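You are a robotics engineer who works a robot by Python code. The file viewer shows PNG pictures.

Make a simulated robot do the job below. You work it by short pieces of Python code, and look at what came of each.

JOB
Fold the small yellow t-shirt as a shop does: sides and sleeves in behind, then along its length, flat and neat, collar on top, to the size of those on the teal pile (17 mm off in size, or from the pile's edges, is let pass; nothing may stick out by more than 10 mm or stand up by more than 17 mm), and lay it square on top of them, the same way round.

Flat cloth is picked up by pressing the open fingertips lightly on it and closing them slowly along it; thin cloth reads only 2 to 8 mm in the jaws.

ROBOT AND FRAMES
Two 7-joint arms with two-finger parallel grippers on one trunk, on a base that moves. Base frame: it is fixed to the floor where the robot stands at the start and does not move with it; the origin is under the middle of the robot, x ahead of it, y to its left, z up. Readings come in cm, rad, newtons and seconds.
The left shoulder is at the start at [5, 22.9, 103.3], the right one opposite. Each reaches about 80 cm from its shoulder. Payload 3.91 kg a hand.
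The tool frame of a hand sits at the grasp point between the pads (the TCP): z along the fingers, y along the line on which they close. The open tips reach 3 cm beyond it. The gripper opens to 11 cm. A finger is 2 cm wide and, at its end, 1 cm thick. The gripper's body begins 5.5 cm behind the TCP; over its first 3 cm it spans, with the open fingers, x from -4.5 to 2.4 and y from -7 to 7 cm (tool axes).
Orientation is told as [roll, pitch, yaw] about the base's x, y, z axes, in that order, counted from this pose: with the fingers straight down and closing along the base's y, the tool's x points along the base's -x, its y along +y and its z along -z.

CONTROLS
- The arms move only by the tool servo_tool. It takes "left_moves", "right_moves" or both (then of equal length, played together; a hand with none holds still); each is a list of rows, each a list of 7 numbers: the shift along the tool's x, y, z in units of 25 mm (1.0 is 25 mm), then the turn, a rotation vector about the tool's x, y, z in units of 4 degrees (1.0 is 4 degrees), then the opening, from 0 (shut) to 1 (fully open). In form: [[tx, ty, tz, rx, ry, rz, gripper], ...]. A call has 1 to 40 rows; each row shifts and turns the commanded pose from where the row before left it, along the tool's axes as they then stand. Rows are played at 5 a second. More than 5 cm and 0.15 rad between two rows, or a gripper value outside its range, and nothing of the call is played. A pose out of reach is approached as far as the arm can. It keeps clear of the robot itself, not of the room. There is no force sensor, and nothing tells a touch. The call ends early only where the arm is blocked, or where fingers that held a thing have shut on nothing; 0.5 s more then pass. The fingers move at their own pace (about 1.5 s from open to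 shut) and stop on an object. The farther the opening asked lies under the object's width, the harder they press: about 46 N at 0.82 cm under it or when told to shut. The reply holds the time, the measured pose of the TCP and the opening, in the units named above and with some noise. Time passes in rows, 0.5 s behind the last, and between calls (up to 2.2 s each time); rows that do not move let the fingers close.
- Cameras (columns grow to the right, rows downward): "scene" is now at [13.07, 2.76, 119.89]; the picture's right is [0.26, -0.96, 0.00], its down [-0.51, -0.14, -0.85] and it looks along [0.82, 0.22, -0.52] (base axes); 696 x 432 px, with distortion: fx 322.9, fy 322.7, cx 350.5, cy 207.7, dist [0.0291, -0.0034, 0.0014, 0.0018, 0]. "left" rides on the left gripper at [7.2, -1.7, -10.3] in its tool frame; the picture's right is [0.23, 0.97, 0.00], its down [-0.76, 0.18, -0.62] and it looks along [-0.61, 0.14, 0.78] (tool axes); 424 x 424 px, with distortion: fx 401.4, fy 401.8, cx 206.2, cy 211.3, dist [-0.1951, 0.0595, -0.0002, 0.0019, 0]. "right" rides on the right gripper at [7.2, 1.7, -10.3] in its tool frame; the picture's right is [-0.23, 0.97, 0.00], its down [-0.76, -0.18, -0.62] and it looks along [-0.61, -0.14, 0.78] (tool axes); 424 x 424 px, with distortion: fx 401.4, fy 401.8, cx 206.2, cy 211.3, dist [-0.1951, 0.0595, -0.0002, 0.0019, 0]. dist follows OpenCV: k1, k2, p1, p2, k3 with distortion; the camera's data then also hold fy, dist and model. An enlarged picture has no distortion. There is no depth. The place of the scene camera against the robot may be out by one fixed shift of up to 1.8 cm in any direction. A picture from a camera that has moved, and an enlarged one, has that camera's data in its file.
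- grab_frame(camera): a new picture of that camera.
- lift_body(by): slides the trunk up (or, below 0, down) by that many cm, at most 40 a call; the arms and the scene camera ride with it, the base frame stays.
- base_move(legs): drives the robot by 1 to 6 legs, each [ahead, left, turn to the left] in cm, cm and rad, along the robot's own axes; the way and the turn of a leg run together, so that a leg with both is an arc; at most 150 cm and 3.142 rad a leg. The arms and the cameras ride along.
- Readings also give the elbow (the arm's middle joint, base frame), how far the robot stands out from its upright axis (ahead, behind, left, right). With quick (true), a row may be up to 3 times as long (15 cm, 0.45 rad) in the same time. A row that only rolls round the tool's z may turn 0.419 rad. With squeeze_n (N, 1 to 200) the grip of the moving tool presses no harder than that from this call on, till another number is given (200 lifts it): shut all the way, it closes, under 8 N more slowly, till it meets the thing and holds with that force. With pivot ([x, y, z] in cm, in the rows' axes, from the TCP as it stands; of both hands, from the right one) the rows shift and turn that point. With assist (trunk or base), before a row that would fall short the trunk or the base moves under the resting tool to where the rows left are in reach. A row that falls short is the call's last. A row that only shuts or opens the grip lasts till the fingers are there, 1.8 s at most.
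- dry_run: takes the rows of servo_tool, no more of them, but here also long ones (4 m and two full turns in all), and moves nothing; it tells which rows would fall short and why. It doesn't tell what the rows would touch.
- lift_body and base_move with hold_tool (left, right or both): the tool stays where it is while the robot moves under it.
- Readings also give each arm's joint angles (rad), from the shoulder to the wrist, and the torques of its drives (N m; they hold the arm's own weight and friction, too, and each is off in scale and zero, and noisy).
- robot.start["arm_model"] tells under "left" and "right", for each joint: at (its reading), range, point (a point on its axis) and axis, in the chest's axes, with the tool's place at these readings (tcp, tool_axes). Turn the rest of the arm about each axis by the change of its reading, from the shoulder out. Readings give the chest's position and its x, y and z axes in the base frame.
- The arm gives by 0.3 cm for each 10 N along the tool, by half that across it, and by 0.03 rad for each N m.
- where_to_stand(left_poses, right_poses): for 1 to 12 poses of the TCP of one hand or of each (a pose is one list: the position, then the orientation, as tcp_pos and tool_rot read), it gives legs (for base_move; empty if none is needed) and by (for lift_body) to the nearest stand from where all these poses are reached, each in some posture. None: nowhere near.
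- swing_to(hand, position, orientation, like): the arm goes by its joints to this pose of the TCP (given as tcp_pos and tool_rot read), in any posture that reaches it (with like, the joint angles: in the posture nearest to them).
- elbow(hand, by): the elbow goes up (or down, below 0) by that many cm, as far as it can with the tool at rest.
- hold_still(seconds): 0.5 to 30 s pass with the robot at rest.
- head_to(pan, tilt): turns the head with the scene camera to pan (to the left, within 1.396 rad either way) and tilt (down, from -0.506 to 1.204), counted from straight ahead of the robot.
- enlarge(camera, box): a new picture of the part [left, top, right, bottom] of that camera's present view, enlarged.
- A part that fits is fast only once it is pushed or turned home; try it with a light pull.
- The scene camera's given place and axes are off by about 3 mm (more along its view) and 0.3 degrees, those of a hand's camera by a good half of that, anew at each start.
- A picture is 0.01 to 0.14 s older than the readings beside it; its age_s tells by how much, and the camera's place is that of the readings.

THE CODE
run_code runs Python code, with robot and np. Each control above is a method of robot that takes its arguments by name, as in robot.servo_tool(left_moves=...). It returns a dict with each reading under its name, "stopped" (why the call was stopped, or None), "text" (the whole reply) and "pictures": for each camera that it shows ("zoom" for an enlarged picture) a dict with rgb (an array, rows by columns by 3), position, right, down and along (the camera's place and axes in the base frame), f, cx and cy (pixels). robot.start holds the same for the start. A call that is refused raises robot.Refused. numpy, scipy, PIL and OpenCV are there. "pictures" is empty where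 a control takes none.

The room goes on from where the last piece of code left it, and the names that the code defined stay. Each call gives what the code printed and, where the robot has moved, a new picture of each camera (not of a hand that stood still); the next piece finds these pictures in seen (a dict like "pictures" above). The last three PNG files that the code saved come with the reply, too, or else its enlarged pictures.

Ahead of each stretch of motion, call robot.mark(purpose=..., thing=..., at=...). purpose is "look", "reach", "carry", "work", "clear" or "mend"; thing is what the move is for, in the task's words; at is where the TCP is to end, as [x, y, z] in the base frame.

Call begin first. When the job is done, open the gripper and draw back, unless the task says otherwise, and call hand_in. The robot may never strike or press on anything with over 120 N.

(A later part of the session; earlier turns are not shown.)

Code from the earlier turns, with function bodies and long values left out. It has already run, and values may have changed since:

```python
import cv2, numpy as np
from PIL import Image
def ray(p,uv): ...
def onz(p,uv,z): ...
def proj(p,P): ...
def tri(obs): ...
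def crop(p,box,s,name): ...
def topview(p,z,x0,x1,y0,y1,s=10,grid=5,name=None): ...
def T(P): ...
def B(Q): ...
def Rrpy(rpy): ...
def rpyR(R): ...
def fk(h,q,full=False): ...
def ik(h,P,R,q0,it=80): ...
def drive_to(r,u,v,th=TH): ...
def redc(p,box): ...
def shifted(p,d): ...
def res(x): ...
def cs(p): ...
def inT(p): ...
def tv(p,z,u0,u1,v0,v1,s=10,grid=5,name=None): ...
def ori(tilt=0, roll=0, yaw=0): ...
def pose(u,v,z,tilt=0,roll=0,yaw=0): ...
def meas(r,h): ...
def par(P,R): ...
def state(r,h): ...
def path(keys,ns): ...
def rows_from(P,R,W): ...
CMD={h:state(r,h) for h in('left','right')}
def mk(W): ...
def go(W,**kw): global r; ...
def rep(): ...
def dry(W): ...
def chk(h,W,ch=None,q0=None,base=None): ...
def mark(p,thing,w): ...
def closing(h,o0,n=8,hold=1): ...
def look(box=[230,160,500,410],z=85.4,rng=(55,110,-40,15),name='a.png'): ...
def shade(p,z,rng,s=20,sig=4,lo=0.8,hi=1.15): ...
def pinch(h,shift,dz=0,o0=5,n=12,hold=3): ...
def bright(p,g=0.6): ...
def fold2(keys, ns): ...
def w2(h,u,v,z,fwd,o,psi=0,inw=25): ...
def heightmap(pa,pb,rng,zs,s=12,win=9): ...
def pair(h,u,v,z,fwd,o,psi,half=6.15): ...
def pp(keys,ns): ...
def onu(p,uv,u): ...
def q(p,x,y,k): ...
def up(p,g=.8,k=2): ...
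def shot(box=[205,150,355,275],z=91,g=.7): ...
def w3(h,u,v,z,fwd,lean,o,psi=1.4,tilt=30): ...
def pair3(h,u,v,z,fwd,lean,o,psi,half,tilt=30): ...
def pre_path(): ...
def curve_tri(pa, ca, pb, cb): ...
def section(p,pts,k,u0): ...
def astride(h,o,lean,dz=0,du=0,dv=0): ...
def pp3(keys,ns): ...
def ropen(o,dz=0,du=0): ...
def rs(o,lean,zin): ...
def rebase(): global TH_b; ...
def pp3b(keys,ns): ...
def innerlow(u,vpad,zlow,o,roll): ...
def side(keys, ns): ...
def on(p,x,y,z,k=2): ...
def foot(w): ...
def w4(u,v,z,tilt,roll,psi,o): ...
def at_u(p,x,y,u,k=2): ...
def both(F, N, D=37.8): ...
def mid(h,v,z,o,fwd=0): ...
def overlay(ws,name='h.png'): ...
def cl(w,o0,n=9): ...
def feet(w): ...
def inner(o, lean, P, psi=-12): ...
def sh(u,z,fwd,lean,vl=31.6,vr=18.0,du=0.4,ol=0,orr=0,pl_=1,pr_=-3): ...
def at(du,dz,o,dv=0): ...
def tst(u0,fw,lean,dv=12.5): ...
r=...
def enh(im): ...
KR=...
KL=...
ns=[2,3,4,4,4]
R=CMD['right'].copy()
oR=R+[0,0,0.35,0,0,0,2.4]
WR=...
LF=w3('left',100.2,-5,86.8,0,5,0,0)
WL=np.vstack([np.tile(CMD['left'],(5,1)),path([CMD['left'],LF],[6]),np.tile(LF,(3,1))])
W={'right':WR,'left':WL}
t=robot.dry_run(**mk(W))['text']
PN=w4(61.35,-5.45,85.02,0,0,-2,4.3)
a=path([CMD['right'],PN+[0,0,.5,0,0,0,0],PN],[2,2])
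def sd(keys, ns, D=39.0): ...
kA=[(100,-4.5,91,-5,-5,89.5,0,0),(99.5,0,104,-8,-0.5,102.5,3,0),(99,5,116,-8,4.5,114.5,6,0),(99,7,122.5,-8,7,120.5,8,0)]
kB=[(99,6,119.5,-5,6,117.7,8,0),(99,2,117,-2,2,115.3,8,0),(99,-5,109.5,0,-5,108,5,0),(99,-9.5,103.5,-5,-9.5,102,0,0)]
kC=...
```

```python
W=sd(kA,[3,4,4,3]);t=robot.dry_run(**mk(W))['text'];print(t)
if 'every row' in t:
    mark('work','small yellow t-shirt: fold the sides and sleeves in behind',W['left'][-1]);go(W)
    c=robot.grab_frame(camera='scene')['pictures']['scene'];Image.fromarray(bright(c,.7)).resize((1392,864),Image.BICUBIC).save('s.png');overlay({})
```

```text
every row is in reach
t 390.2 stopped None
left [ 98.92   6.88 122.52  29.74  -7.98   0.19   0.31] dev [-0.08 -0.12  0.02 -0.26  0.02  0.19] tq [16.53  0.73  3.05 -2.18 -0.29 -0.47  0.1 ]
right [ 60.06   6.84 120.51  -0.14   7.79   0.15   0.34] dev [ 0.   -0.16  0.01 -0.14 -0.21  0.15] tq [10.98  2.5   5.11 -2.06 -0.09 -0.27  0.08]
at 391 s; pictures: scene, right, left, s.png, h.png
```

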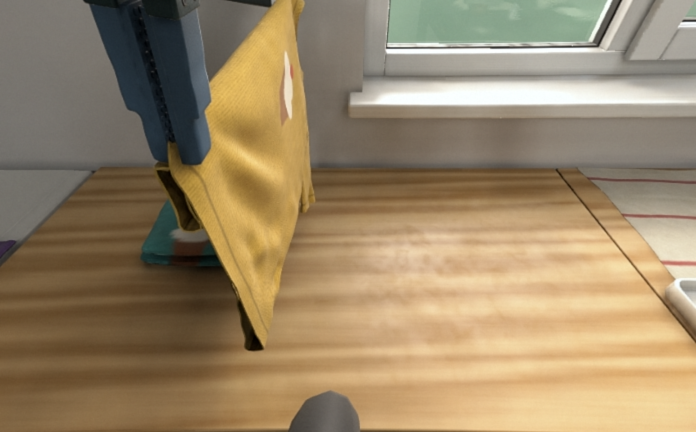

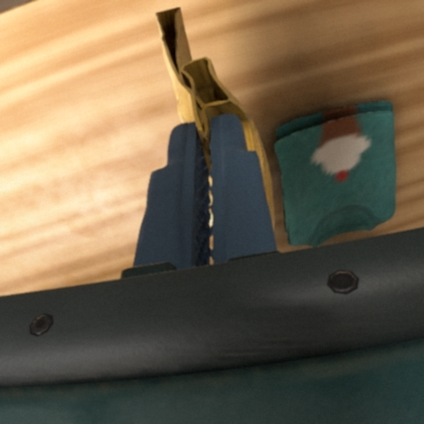

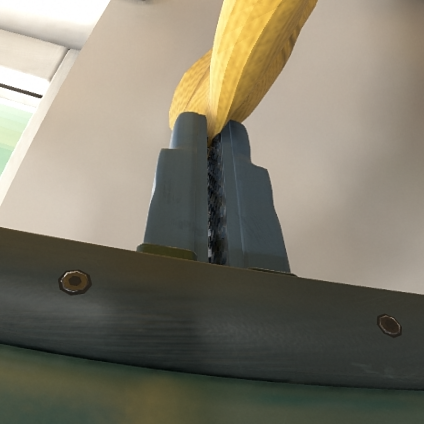

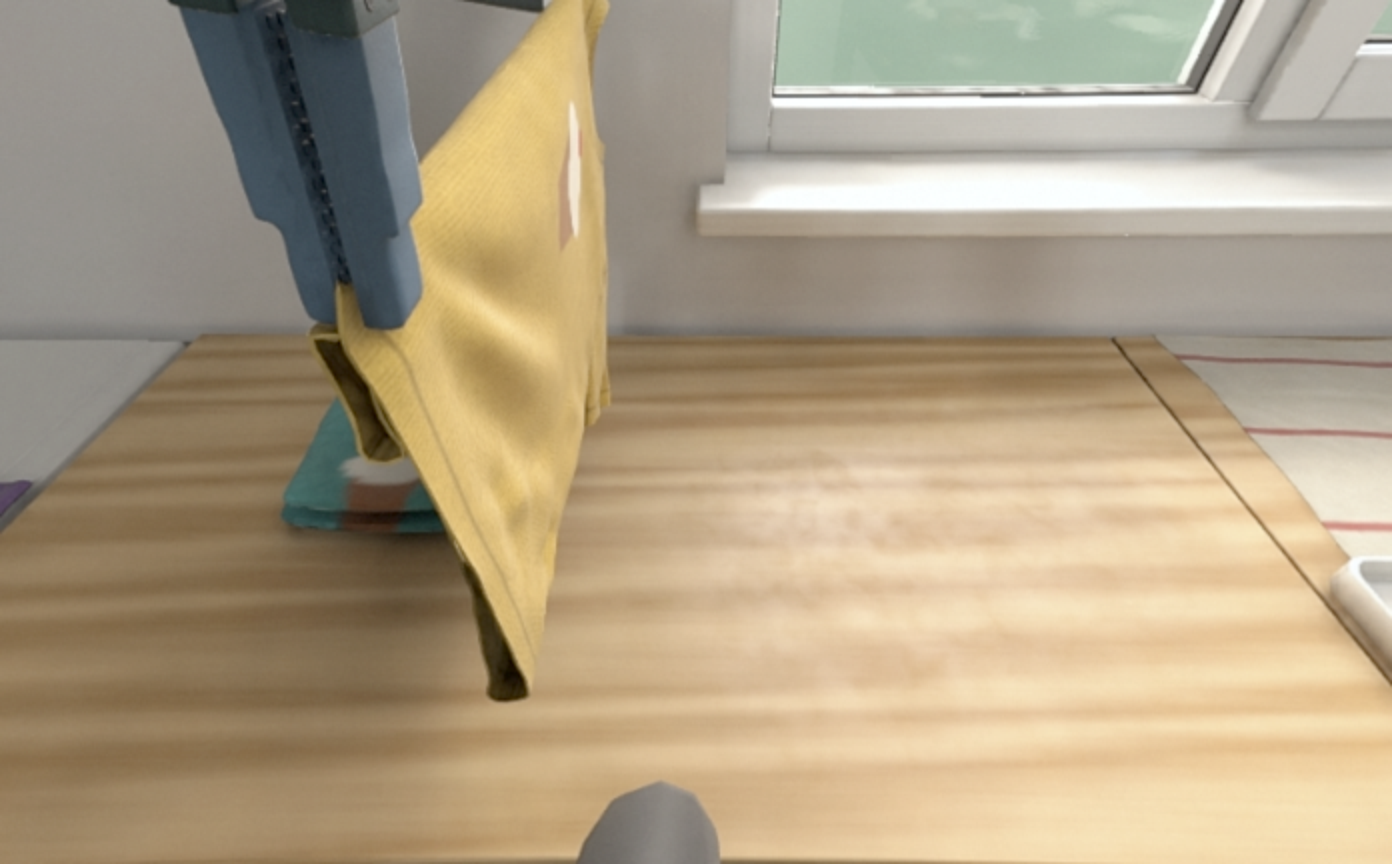

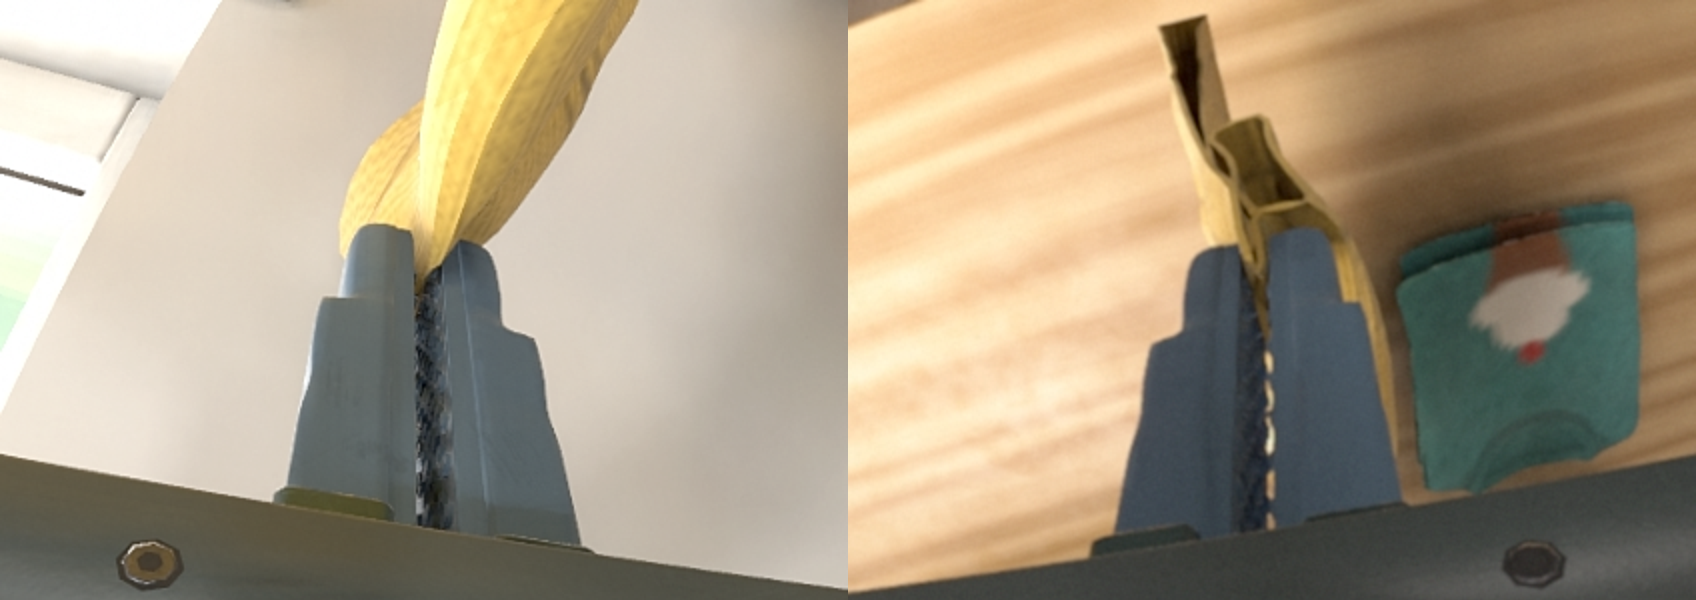

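```python
sc=cs(seen['scene']);pr=seen['right']
for n,a,b in[('hem R front',(528,694),(312,27)),('hem R back',(490,697),(357,16)),('L flap corner',(385,460),(400,120))]:
    X,e=tri([q(sc,*a,2),q(pr,*b,2)]);print(n,T(X),np.round(e,1))
Q1=cs(robot.enlarge(camera='scene',box=[200,20,400,240])['pictures']['zoom']);Image.fromarray(bright(Q1,.8)).resize((1392,868),Image.BICUBIC).save('a.png')
for n,a,us in[('sleeve tip',(606,404),(89,91,93)),('cuff low',(590,425),(82,84,86)),('cup bottom',(563,247),(78,80))]: print(n,[np.round(at_u(sc,*a,u),1).tolist() for u in us])
```

```text
hem R front [ 58.28   6.1  100.02] [1.2 1.2]
hem R back [58.37  8.   99.56] [1.8 1.9]
L flap corner [ 58.15   7.72 116.32] [0.4 0.5]
sleeve tip [[89.0, 6.9, 91.4], [91.0, 7.3, 89.6], [93.0, 7.7, 87.8]]
cuff low [[82.0, 7.0, 95.3], [84.0, 7.4, 93.4], [86.0, 7.9, 91.5]]
cup bottom [[78.0, 6.0, 113.1], [80.0, 6.4, 112.0]]
at 392 s; pictures: a.png
```

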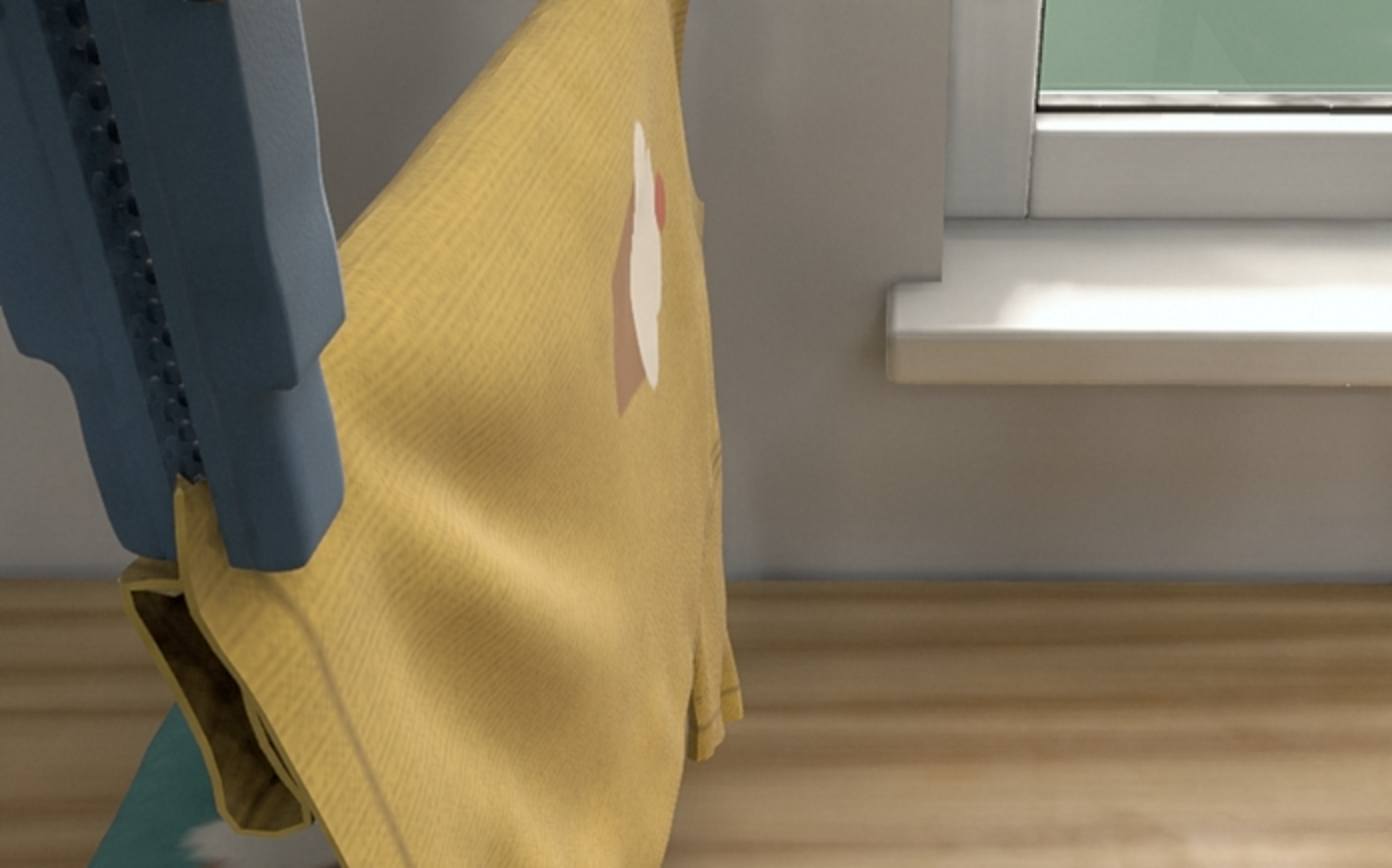

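```python
kB=[(99,6.8,118.4,-6,6.8,117.2,8,0),(99,3.3,116.7,-6,3.3,116,8,0),(99,-1.5,111.8,-8,-1.5,111.4,6,0),(99,-6.5,105.8,-12,-6.5,105.4,3,0),(99,-10,102.8,-18,-10,102.4,0,0),(99,-13.3,101.7,-24,-13.3,101.3,-4,0)]
W=sd(kB,[3,3,3,3,3,3]);t=robot.dry_run(**mk(W))['text'];print(t)
if 'every row' in t:
    go(W)
    c=robot.grab_frame(camera='scene')['pictures']['scene'];Image.fromarray(bright(c,.8)).resize((1392,864),Image.BICUBIC).save('s.png')
    Image.fromarray(np.hstack([tv(cs(c),85.3,55,105,-20,12,16,2.5),tv(robot.grab_frame(camera='right')['pictures']['right'],85.3,55,105,-20,12,16,2.5)])).save('a.png')
```

```text
every row is in reach
t 396.3 stopped None
left [ 98.93 -13.45 101.7   29.88 -23.94   0.23   0.31] dev [-0.07 -0.15  0.   -0.12  0.06  0.23] tq [16.75  1.07  3.99 -1.98 -0.14 -0.58  0.08]
right [ 60.02 -13.46 101.28  -0.    -4.07  -0.06   0.34] dev [ 0.02 -0.16 -0.02 -0.   -0.07 -0.06] tq [10.46 -0.62  4.47 -0.76  0.01  0.12  0.01]
at 397 s; pictures: scene, right, left, s.png, a.png
```

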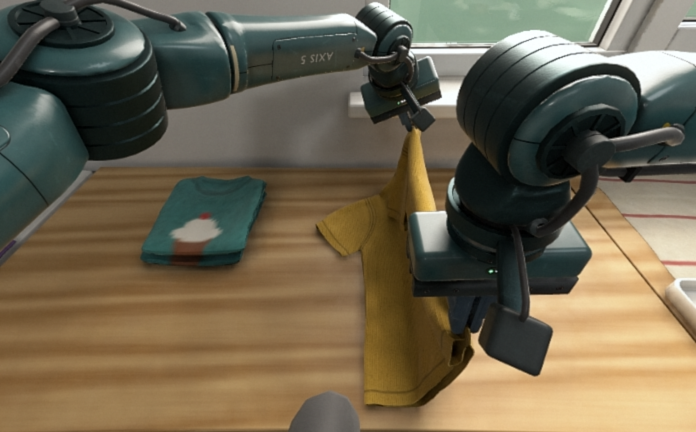

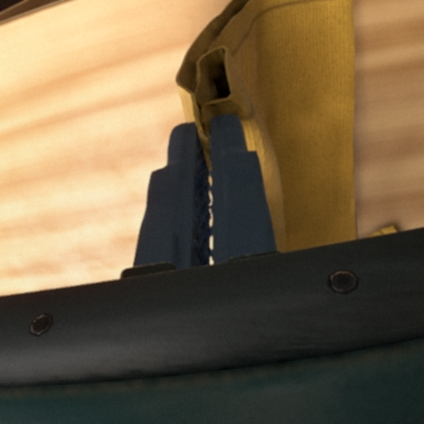

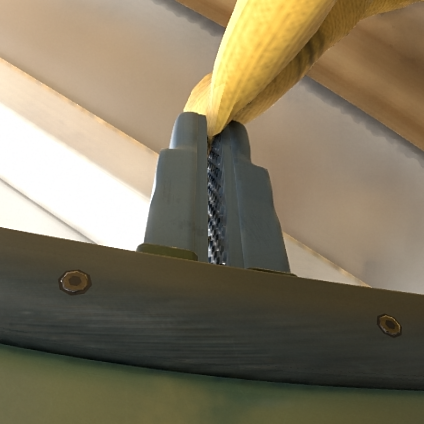

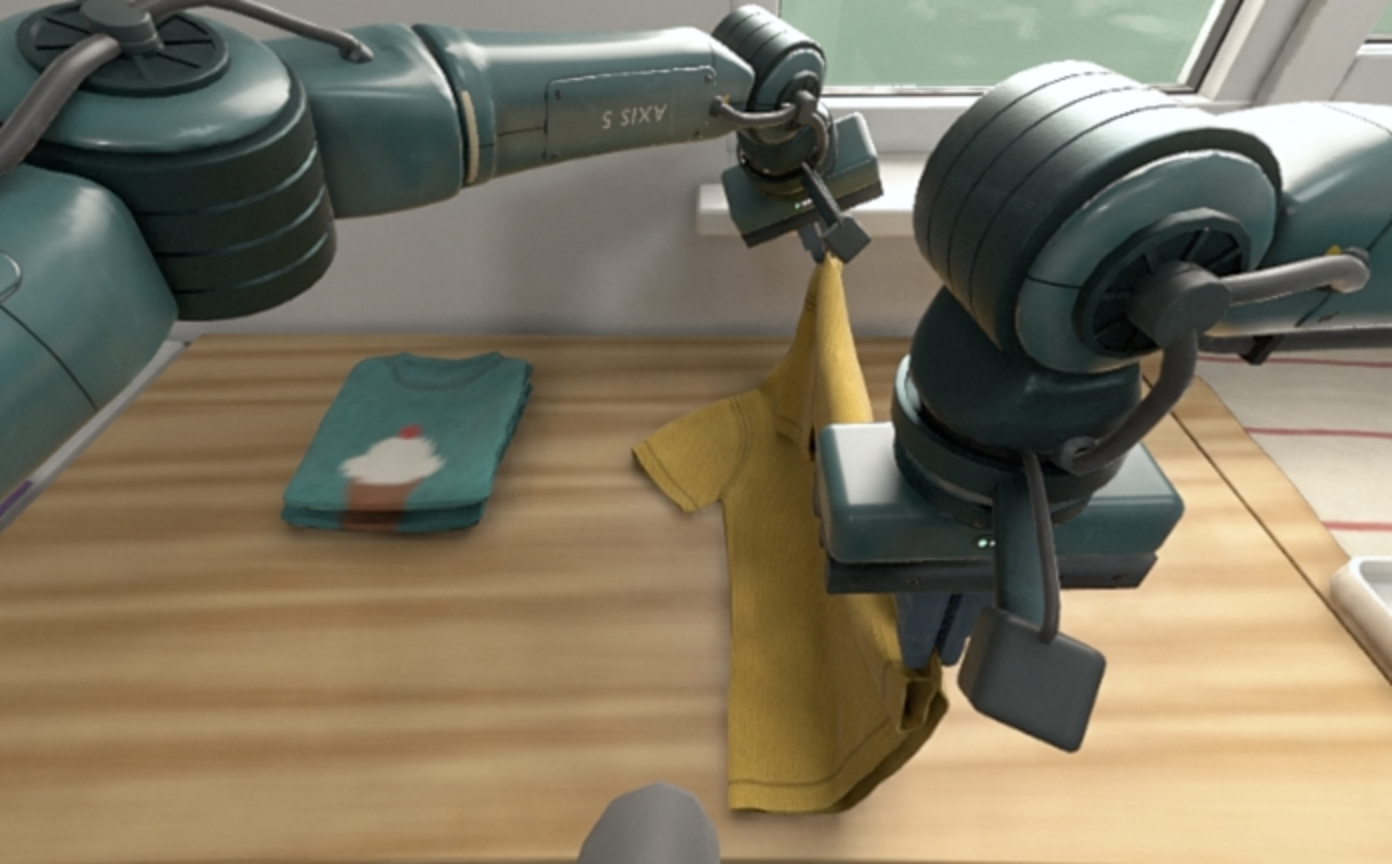

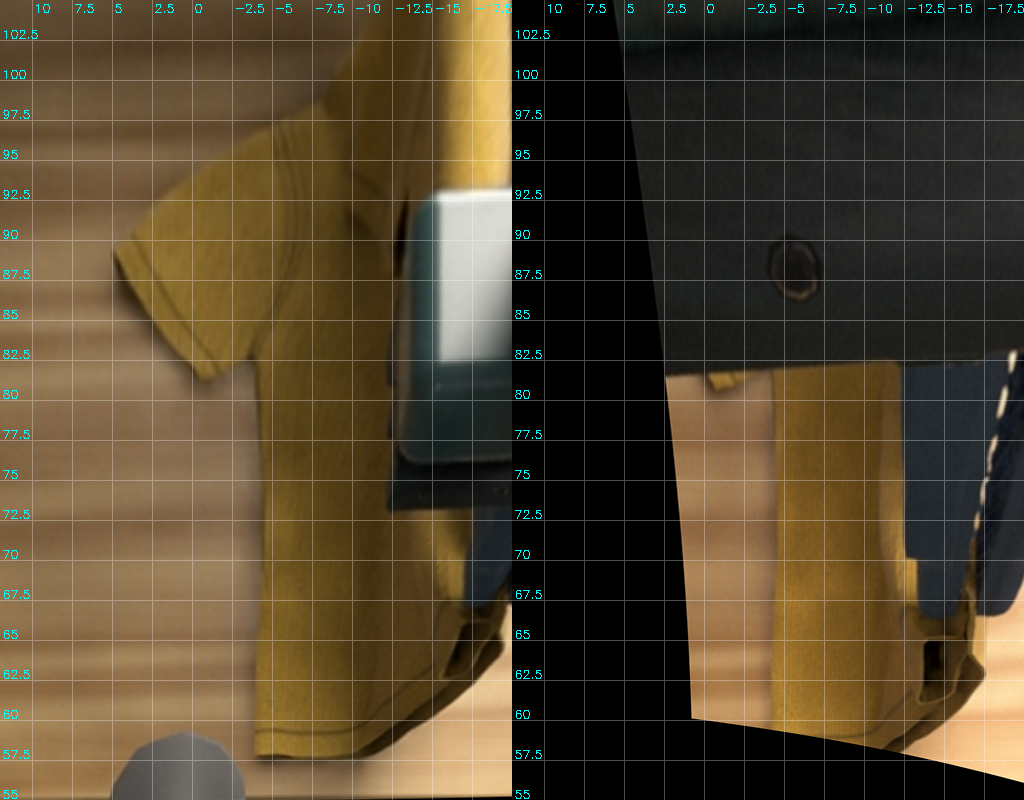

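```python
Q2=cs(robot.enlarge(camera='scene',box=[300,115,470,265])['pictures']['zoom']);Image.fromarray(bright(Q2,.7)).resize((1392,868),Image.BICUBIC).save('a.png')
sc=cs(seen['scene'])
for n,a,us in[('cuff a',(775,415),(88,90,92,94)),('cuff b',(808,447),(82,84,86,88))]: print(n,[np.round(at_u(sc,*a,u),1).tolist() for u in us])
```

```text
cuff a [[88.0, -8.7, 91.1], [90.0, -9.0, 89.2], [92.0, -9.3, 87.4], [94.0, -9.6, 85.6]]
cuff b [[82.0, -10.8, 93.0], [84.0, -11.3, 91.0], [86.0, -11.8, 89.0], [88.0, -12.2, 87.0]]
at 397 s; pictures: a.png
```

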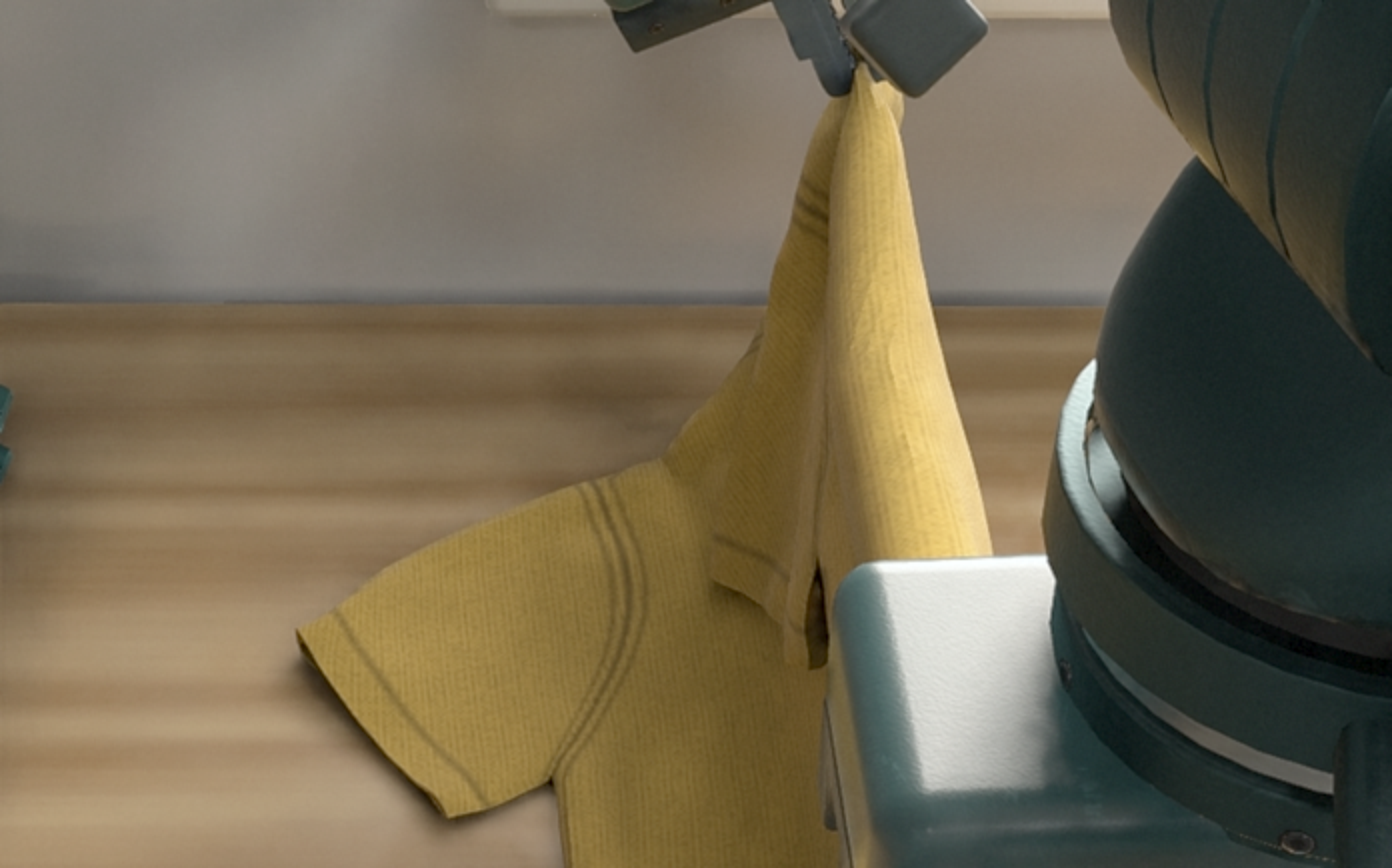

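```python
kC=[(99,-10.6,100.9,-27,-10.6,101.0,-10,0),(99,-8,99.5,-29,-8,99.2,-17,0),(99,-4.5,96,-30,-4.5,95.4,-24,0),(99,-1,92.2,-30,-1,91.5,-28,0),(99,2,89,-30,2,88.5,-28,0),(99,5.2,86.5,-30,5.0,86.1,-28,0)]
W=sd(kC,[3,2,3,3,3,4]);t=robot.dry_run(**mk(W))['text'];print(t)
if 'every row' in t:
    mark('work','small yellow t-shirt: fold the sides and sleeves in behind',W['left'][-1]);go(W)
    Z=look([230,160,500,410],86,(55,110,-20,20));overlay({})
```

```text
every row is in reach
t 400.8 stopped None
left [ 98.98   5.13  86.56  30.14 -30.05   0.07   0.31] dev [-0.02 -0.07  0.06 -0.01 -0.19 -0.23] tq [16.13  0.41  4.76 -0.57 -0.01 -0.65  0.09]
right [ 60.     4.93  86.19  -0.07 -27.9    0.36   0.34] dev [ 0.   -0.07  0.09 -0.21  0.1   0.1 ] tq [10.82 -0.51  4.78 -0.01  0.03  0.37  0.04]
at 401 s; pictures: scene, right, left, a.png, z.png, h.png
```

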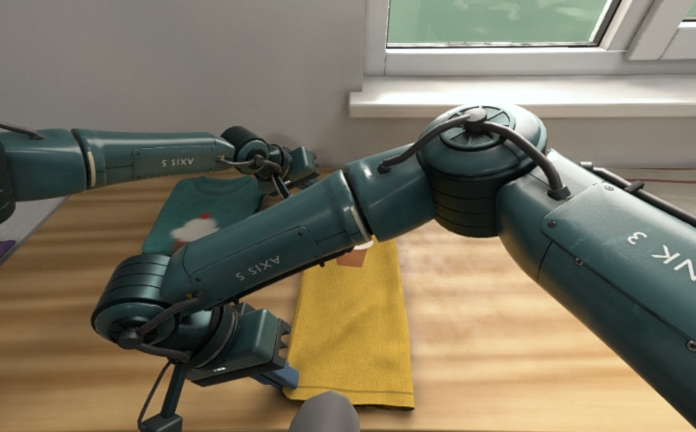

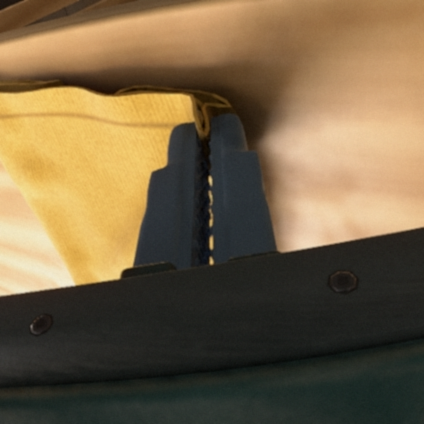

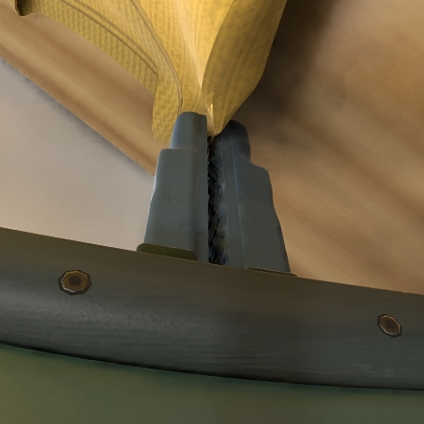

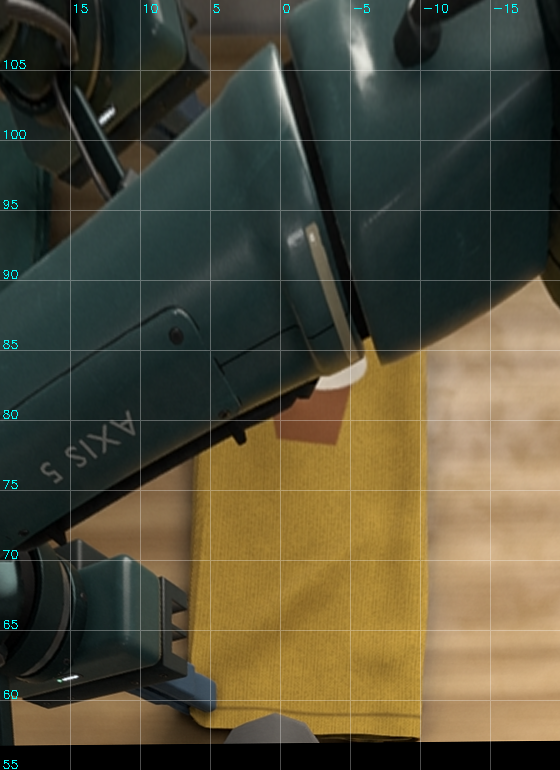

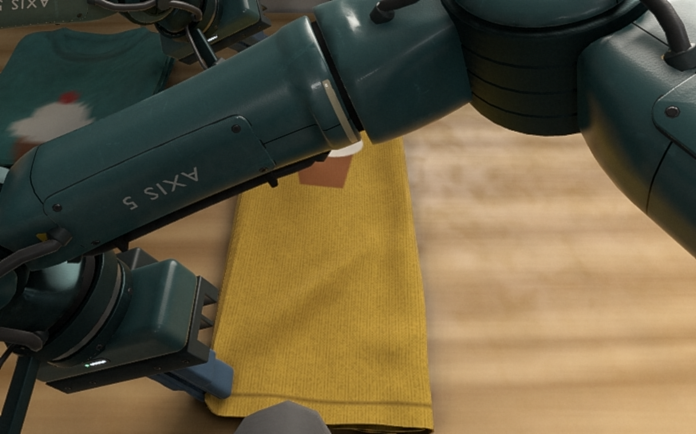

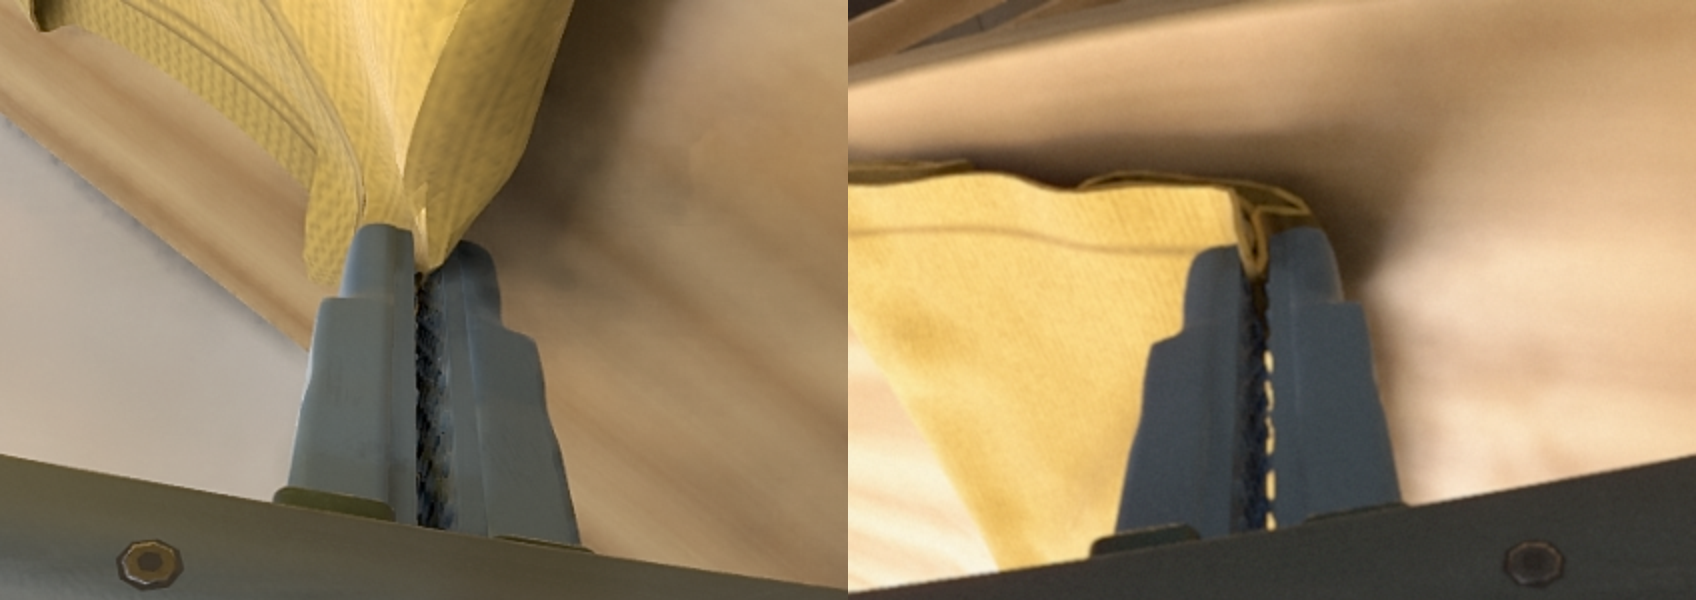

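```python
L=np.array(CMD['left']);R=np.array(CMD['right'])
oL=L+[0,0,0.35,0,0,0,2.2];oR=R+[0,0,0.35,0,0,0,2.2]
WL=np.vstack([oL,oL,oL,path([oL,[98.1,7.0,89.8,30,-25,0,2.6],[94,10,96,26,-20,6,3.5],[85,13,100.5,14,-18,32,5],[75,15,101,0,-20,60,6]],[3,3,6,6])])
WR=np.vstack([oR,oR,oR,path([oR,[60,6.6,89.6,0,-21,0,2.6],[61,3,96,0,-10,-6,3.5],[69,-10,100.5,0,8,-34,5],[81,-22,99,0,24,-64,6]],[3,3,6,6])])
W={'left':WL,'right':WR}
t=robot.dry_run(**mk(W))['text'];print(t)
if 'every row' in t:
    mark('clear','small yellow t-shirt',WL[-1])
    go(W)
    Z=look([230,160,500,420],86,(55,110,-20,20))
    E0=cs(robot.enlarge(camera='scene',box=[270,170,440,276])['pictures']['zoom'])
    E0b=cs(robot.enlarge(camera='scene',box=[240,265,480,415])['pictures']['zoom'])
```

```text
every row is in reach
t 405.7 stopped None
left [ 74.94  14.87 101.03  -0.15 -20.16  59.88   5.98] dev [-0.06 -0.13  0.03 -0.15 -0.16 -0.12] tq [10.76 -2.84  5.12 -1.74  0.24 -0.15 -0.02]
right [ 81.01 -22.05  99.02  -0.24  24.07 -63.96   5.98] dev [ 0.01 -0.05  0.02 -0.24  0.07  0.04] tq [13.96 -0.68  5.94  0.69  0.17 -0.27  0.11]
at 406 s; pictures: scene, right, left, a.png, z.png
```

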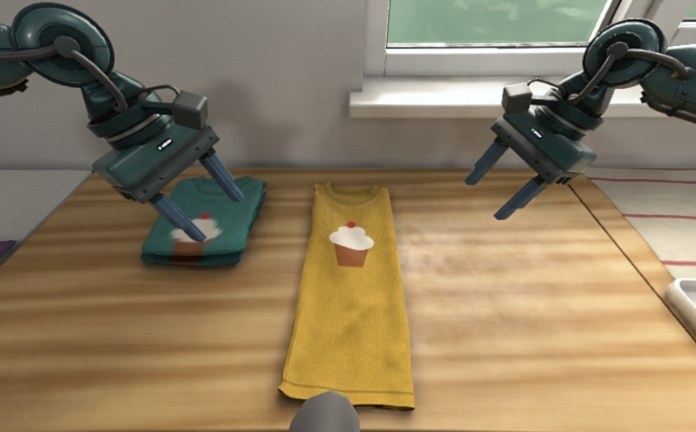

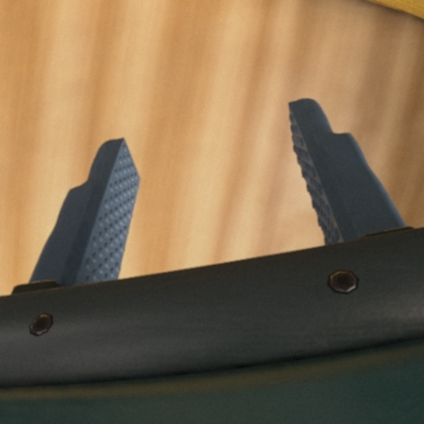

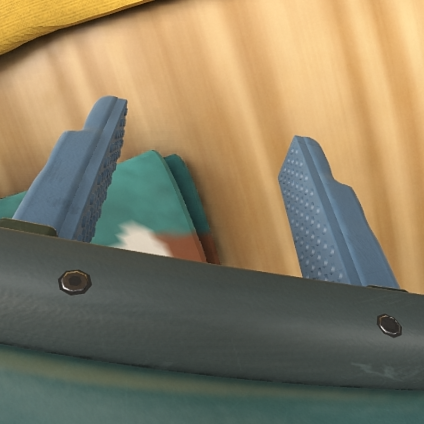

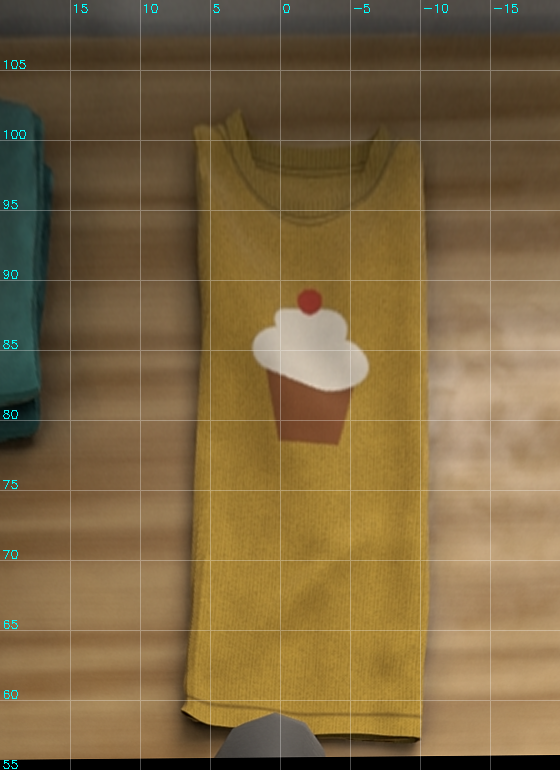

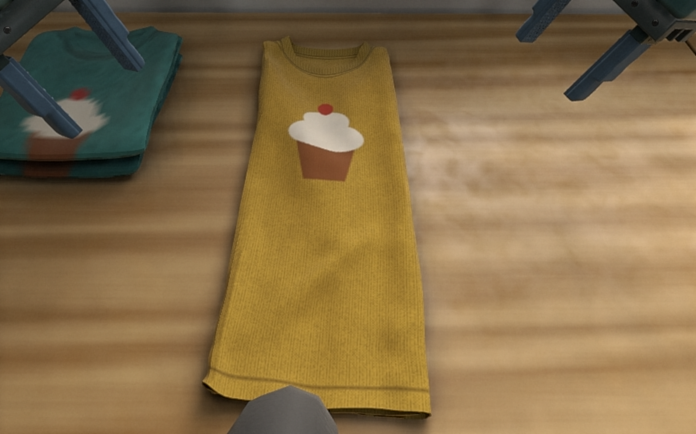

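```python
leg=drive_to(r,31.7,12.8);print(leg)
mark('reach','small yellow t-shirt: middle of the folded strip',pair('left',80,-2,86,0,6,0,4))
r=robot.base_move(legs=[leg],hold_tool='both');rep();rebase()
E1=cs(robot.enlarge(camera='scene',box=[345,170,515,276])['pictures']['zoom'])
E1b=cs(robot.enlarge(camera='scene',box=[340,265,580,415])['pictures']['zoom'])
def hm2(A0,A1,B0,B1):
    np.set_printoptions(linewidth=220,precision=1,suppress=True)
    zs=np.arange(84.6,88.6,.1)
    Hm,cf=heightmap(A0,A1,(76,104,-13,9),zs,12,6)
    print('v   ',np.arange(8.5,-13,-1))
    for i in range(12,336,30): print('%.1f'%(104-i/12),np.where(cf>.35,Hm-84.95,0)[i,6::12])
    Hb,cb=heightmap(B0,B1,(56,76,-13,9),zs,12,6)
    for i in range(12,240,40): print('%.1f'%(76-i/12),np.where(cb>.35,Hb-84.95,0)[i,6::12])
    np.set_printoptions(precision=2)
    im=np.vstack([Hm,Hb]);im=cv2.applyColorMap(np.clip((im-84.95)/3.5*255,0,255).astype(np.uint8),cv2.COLORMAP_JET)[...,::-1]
    t0=np.vstack([tv(A0,86.0,76,104,-13,9,12,2),tv(B0,86.0,56,76,-13,9,12,2)]);t1=np.vstack([tv(A1,86.0,76,104,-13,9,12,2),tv(B1,86.0,56,76,-13,9,12,2)])
    a=np.hstack([t0,t1,im]);Image.fromarray(a).resize((a.shape[1]*3//2,a.shape[0]*3//2),Image.BICUBIC).save('b.png')
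hm2(E0,E1,E0b,E1b)
Image.fromarray(np.vstack([bright(E0,.8),bright(E1,.8)])).save('a.png')
```

```text
[-0.4979319244277541, 15.107405827859134, -0.009999999999999981]
t 409.4 stopped None
left [ 74.98  14.97 101.06  -0.04 -20.07  59.63   5.98] dev [-0.02 -0.03  0.06 -0.04 -0.07 -0.37] tq [12.97  0.2   5.31 -1.79  0.19 -0.18  0.04]
right [ 80.96 -21.96  99.    -0.14  24.12 -63.96   5.98] dev [-0.04  0.04  0.   -0.14  0.12  0.04] tq [12.88  0.16  5.86  0.68  0.34 -0.13  0.07]
base [31.69 13.14] 0.129
v    [  8.5   7.5   6.5   5.5   4.5   3.5   2.5   1.5   0.5  -0.5  -1.5  -2.5  -3.5  -4.5  -5.5  -6.5  -7.5  -8.5  -9.5 -10.5 -11.5 -12.5]
103.0 [ 2.3  1.7  1.5  2.2  1.8  2.3  2.3  2.3  2.3  2.3  2.3  2.2  2.2  2.   2.   2.   2.1  0.2 -0.1 -0.1  0.   0. ]
100.5 [3.3 3.4 2.  2.1 1.6 1.6 1.5 1.5 0.4 0.4 0.4 0.4 0.4 0.4 0.4 1.  1.1 1.9 1.7 1.8 1.8 1.6]
98.0 [-0.4  0.5  1.1  2.2  1.6  1.4  1.3  1.1  0.4  0.4  0.4  0.4  0.4  0.4  1.1  1.2  1.4  1.7  1.2  1.2  3.5  0.3]
95.5 [1.1 0.4 1.5 1.4 2.7 1.6 1.4 1.3 1.2 1.2 1.2 3.2 1.3 1.3 1.3 1.4 1.6 1.9 1.4 1.4 1.4 0.5]
93.0 [3.2 2.1 1.7 1.7 2.9 2.9 1.7 1.6 1.5 1.5 1.5 1.5 1.7 1.8 1.8 1.9 2.1 2.1 1.5 1.5 1.5 2.6]
90.5 [0.  0.2 2.  2.  2.9 2.9 0.7 0.6 1.7 1.6 1.5 1.6 1.8 2.1 2.2 2.2 2.1 2.1 1.4 1.5 1.5 2. ]
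88.0 [-0.4  0.2  1.5  1.6  2.8  2.8  2.8  2.6  1.9  1.7  1.6  1.7  1.8  2.2  2.3  2.1  1.9  2.   2.   2.   3.5  0.3]
85.5 [-0.4  0.1  1.3  1.4  2.4  2.6  2.6  2.6  2.5  2.4  1.9  1.9  2.   2.   2.   1.7  1.6  1.8  2.   1.6  0.   0.2]
83.0 [1.8 1.8 1.3 1.3 2.  2.  2.2 2.4 2.4 2.4 2.2 1.9 1.5 1.4 1.4 1.4 1.4 1.6 1.9 1.3 1.1 0.2]
80.5 [3.5 1.1 1.1 1.5 1.6 1.6 1.6 1.8 2.2 2.4 2.1 1.9 1.7 1.5 1.3 1.2 1.2 1.5 1.9 1.9 0.7 0.2]
78.0 [1.4 1.4 1.1 1.5 1.4 1.3 1.3 1.5 1.9 2.  2.  1.9 1.8 1.7 1.4 1.2 1.2 1.4 1.8 1.8 0.  3.5]
75.0 [0.3 1.1 1.4 1.5 1.5 1.3 1.2 1.2 1.4 1.6 1.8 1.9 1.9 1.7 1.2 1.1 1.1 1.3 1.8 1.8 3.4 0.3]
71.7 [3.5 1.  1.  1.1 1.9 1.3 1.2 1.2 1.4 1.5 1.7 1.8 1.8 1.5 1.4 1.3 1.3 1.7 1.8 0.9 0.9 0.3]
68.3 [0.1 1.  1.  0.6 2.  1.6 1.5 1.6 1.5 1.5 1.7 1.8 0.  1.1 1.  1.  1.1 1.3 1.5 1.4 3.5 3.5]
65.0 [0.2 1.4 1.3 2.4 0.  1.7 1.7 1.7 1.7 0.  0.8 0.8 0.9 1.  1.1 1.1 1.2 1.5 1.6 1.5 1.5 0.1]
61.7 [3.5 1.4 1.4 2.4 1.6 1.5 1.2 1.1 0.9 0.7 0.7 0.8 1.  1.1 1.1 1.1 1.3 1.6 1.7 1.7 3.5 0.2]
58.3 [0.3 0.  2.5 2.3 1.6 1.4 3.5 0.  0.  0.  3.  3.2 1.2 1.2 1.2 1.3 1.4 1.5 1.6 1.5 3.4 3.4]
at 409 s; pictures: scene, b.png, a.png
```

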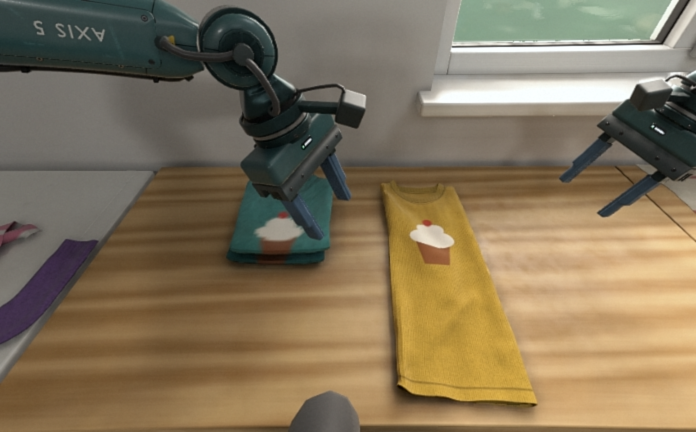

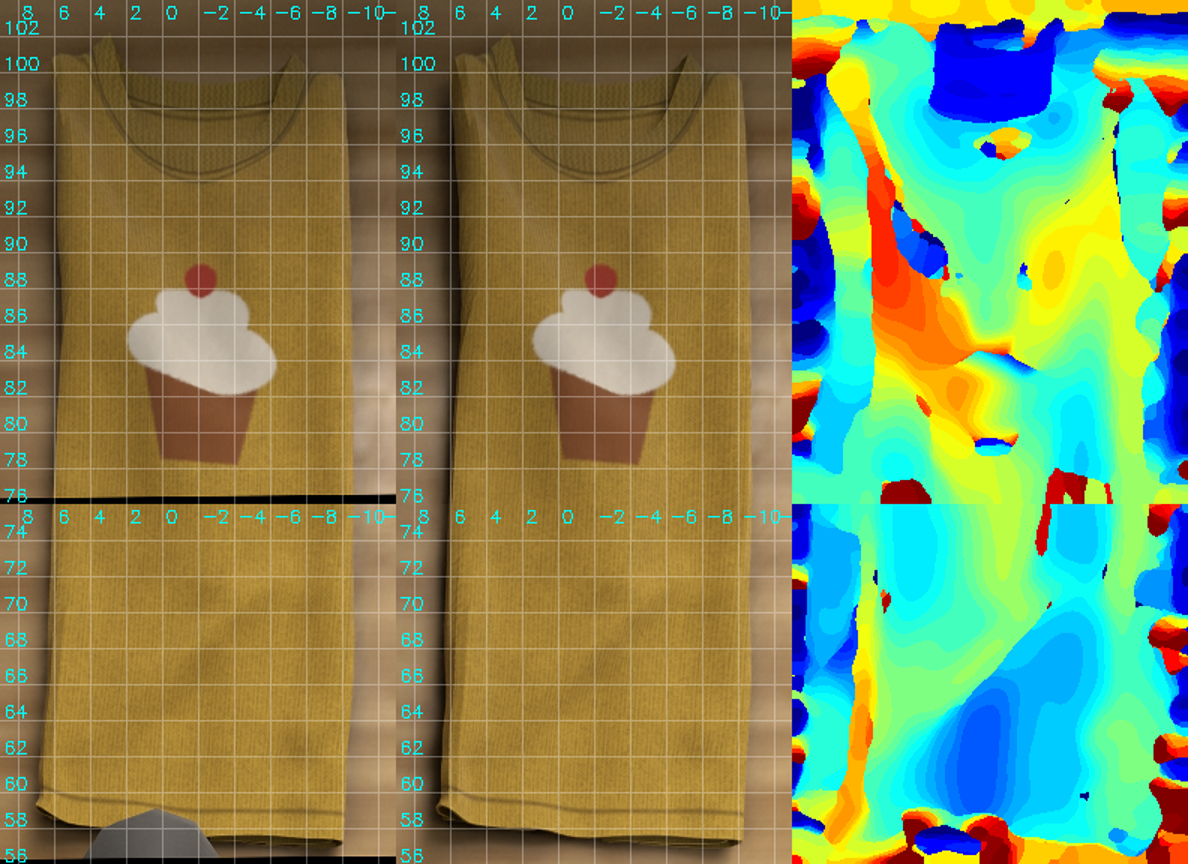

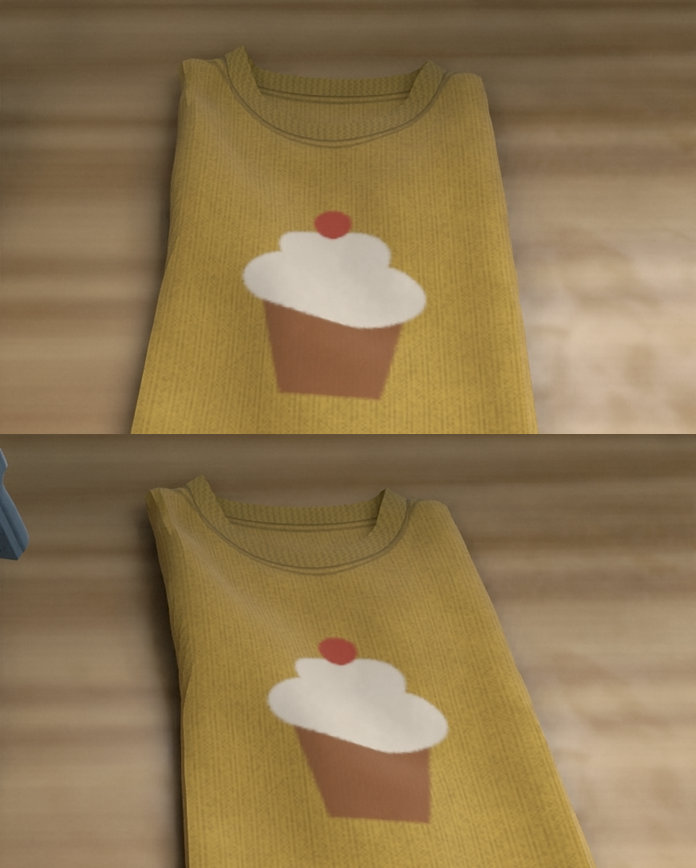

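```python
for n,a,b in[('Ltip',(244,46),(200,476-434)),('Rtip',(432,61),(386,489-434)),('cupL',(279,391),(329,815-434)),('cupR',(379,399),(429,822-434)),('cherry',(333,224),(338,651-434)),('Lsh',(184,59),(149,490-434))]:
    X,e=tri([(E0,a),(E1,b)]);print(n,T(X),np.round(e,1))
Image.fromarray(np.vstack([bright(E0b,.8),bright(E1b,.8)])).save('a.png')
# silhouettes of both edges from both views
def edges(p,z,us):
    im=tv(p,z,56,104,-14,10,10,0).astype(float);m=(im[...,2]<0.42*im[...,0])&(im[...,0]>45)&(im[...,1]>0.66*im[...,0])
    out=[]
    for u in us:
        x=np.nonzero(m[int((104-u)*10)])[0]
        out.append((round(10-x.min()/10,1),round(10-x.max()/10,1)) if len(x)>20 else None)
    return out
us=[98,94,90,86,82,79];print(edges(E0,86.1,us),edges(E1,86.1,us))
us=[74,70,66,62,60];print(edges(E0b,86.1,us),edges(E1b,86.1,us))
```

```text
Ltip [102.23   2.86  85.9 ] [0.7 0.5]
Rtip [101.93  -7.56  85.22] [0.3 0.2]
cupL [77.88  0.03 86.95] [0.1 0.2]
cupR [77.61 -4.09 86.83] [0.2 0.3]
cherry [87.78 -2.14 86.66] [0.5 0.4]
Lsh [99.94  5.92 86.74] [1.1 1. ]
[(np.float64(6.0), np.float64(-9.9)), (np.float64(5.9), np.float64(-10.2)), (np.float64(5.8), np.float64(-10.3)), (np.float64(5.6), np.float64(-10.3)), (np.float64(5.8), np.float64(-10.4)), (np.float64(5.9), np.float64(-10.4))] [(np.float64(5.9), np.float64(-10.0)), (np.float64(5.6), np.float64(-10.3)), (np.float64(5.5), np.float64(-10.4)), (np.float64(5.4), np.float64(-10.5)), (np.float64(5.7), np.float64(-10.5)), (np.float64(5.9), np.float64(-10.5))]
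[(np.float64(6.2), np.float64(-10.4)), (np.float64(6.2), np.float64(-10.4)), (np.float64(6.3), np.float64(-10.5)), (np.float64(6.8), np.float64(-10.1)), (np.float64(6.8), np.float64(-10.1))] [(np.float64(6.2), np.float64(-10.3)), (np.float64(6.3), np.float64(-10.4)), (np.float64(6.2), np.float64(-10.5)), (np.float64(6.5), np.float64(-10.3)), (np.float64(6.5), np.float64(-10.2))]
at 409 s; pictures: a.png
```

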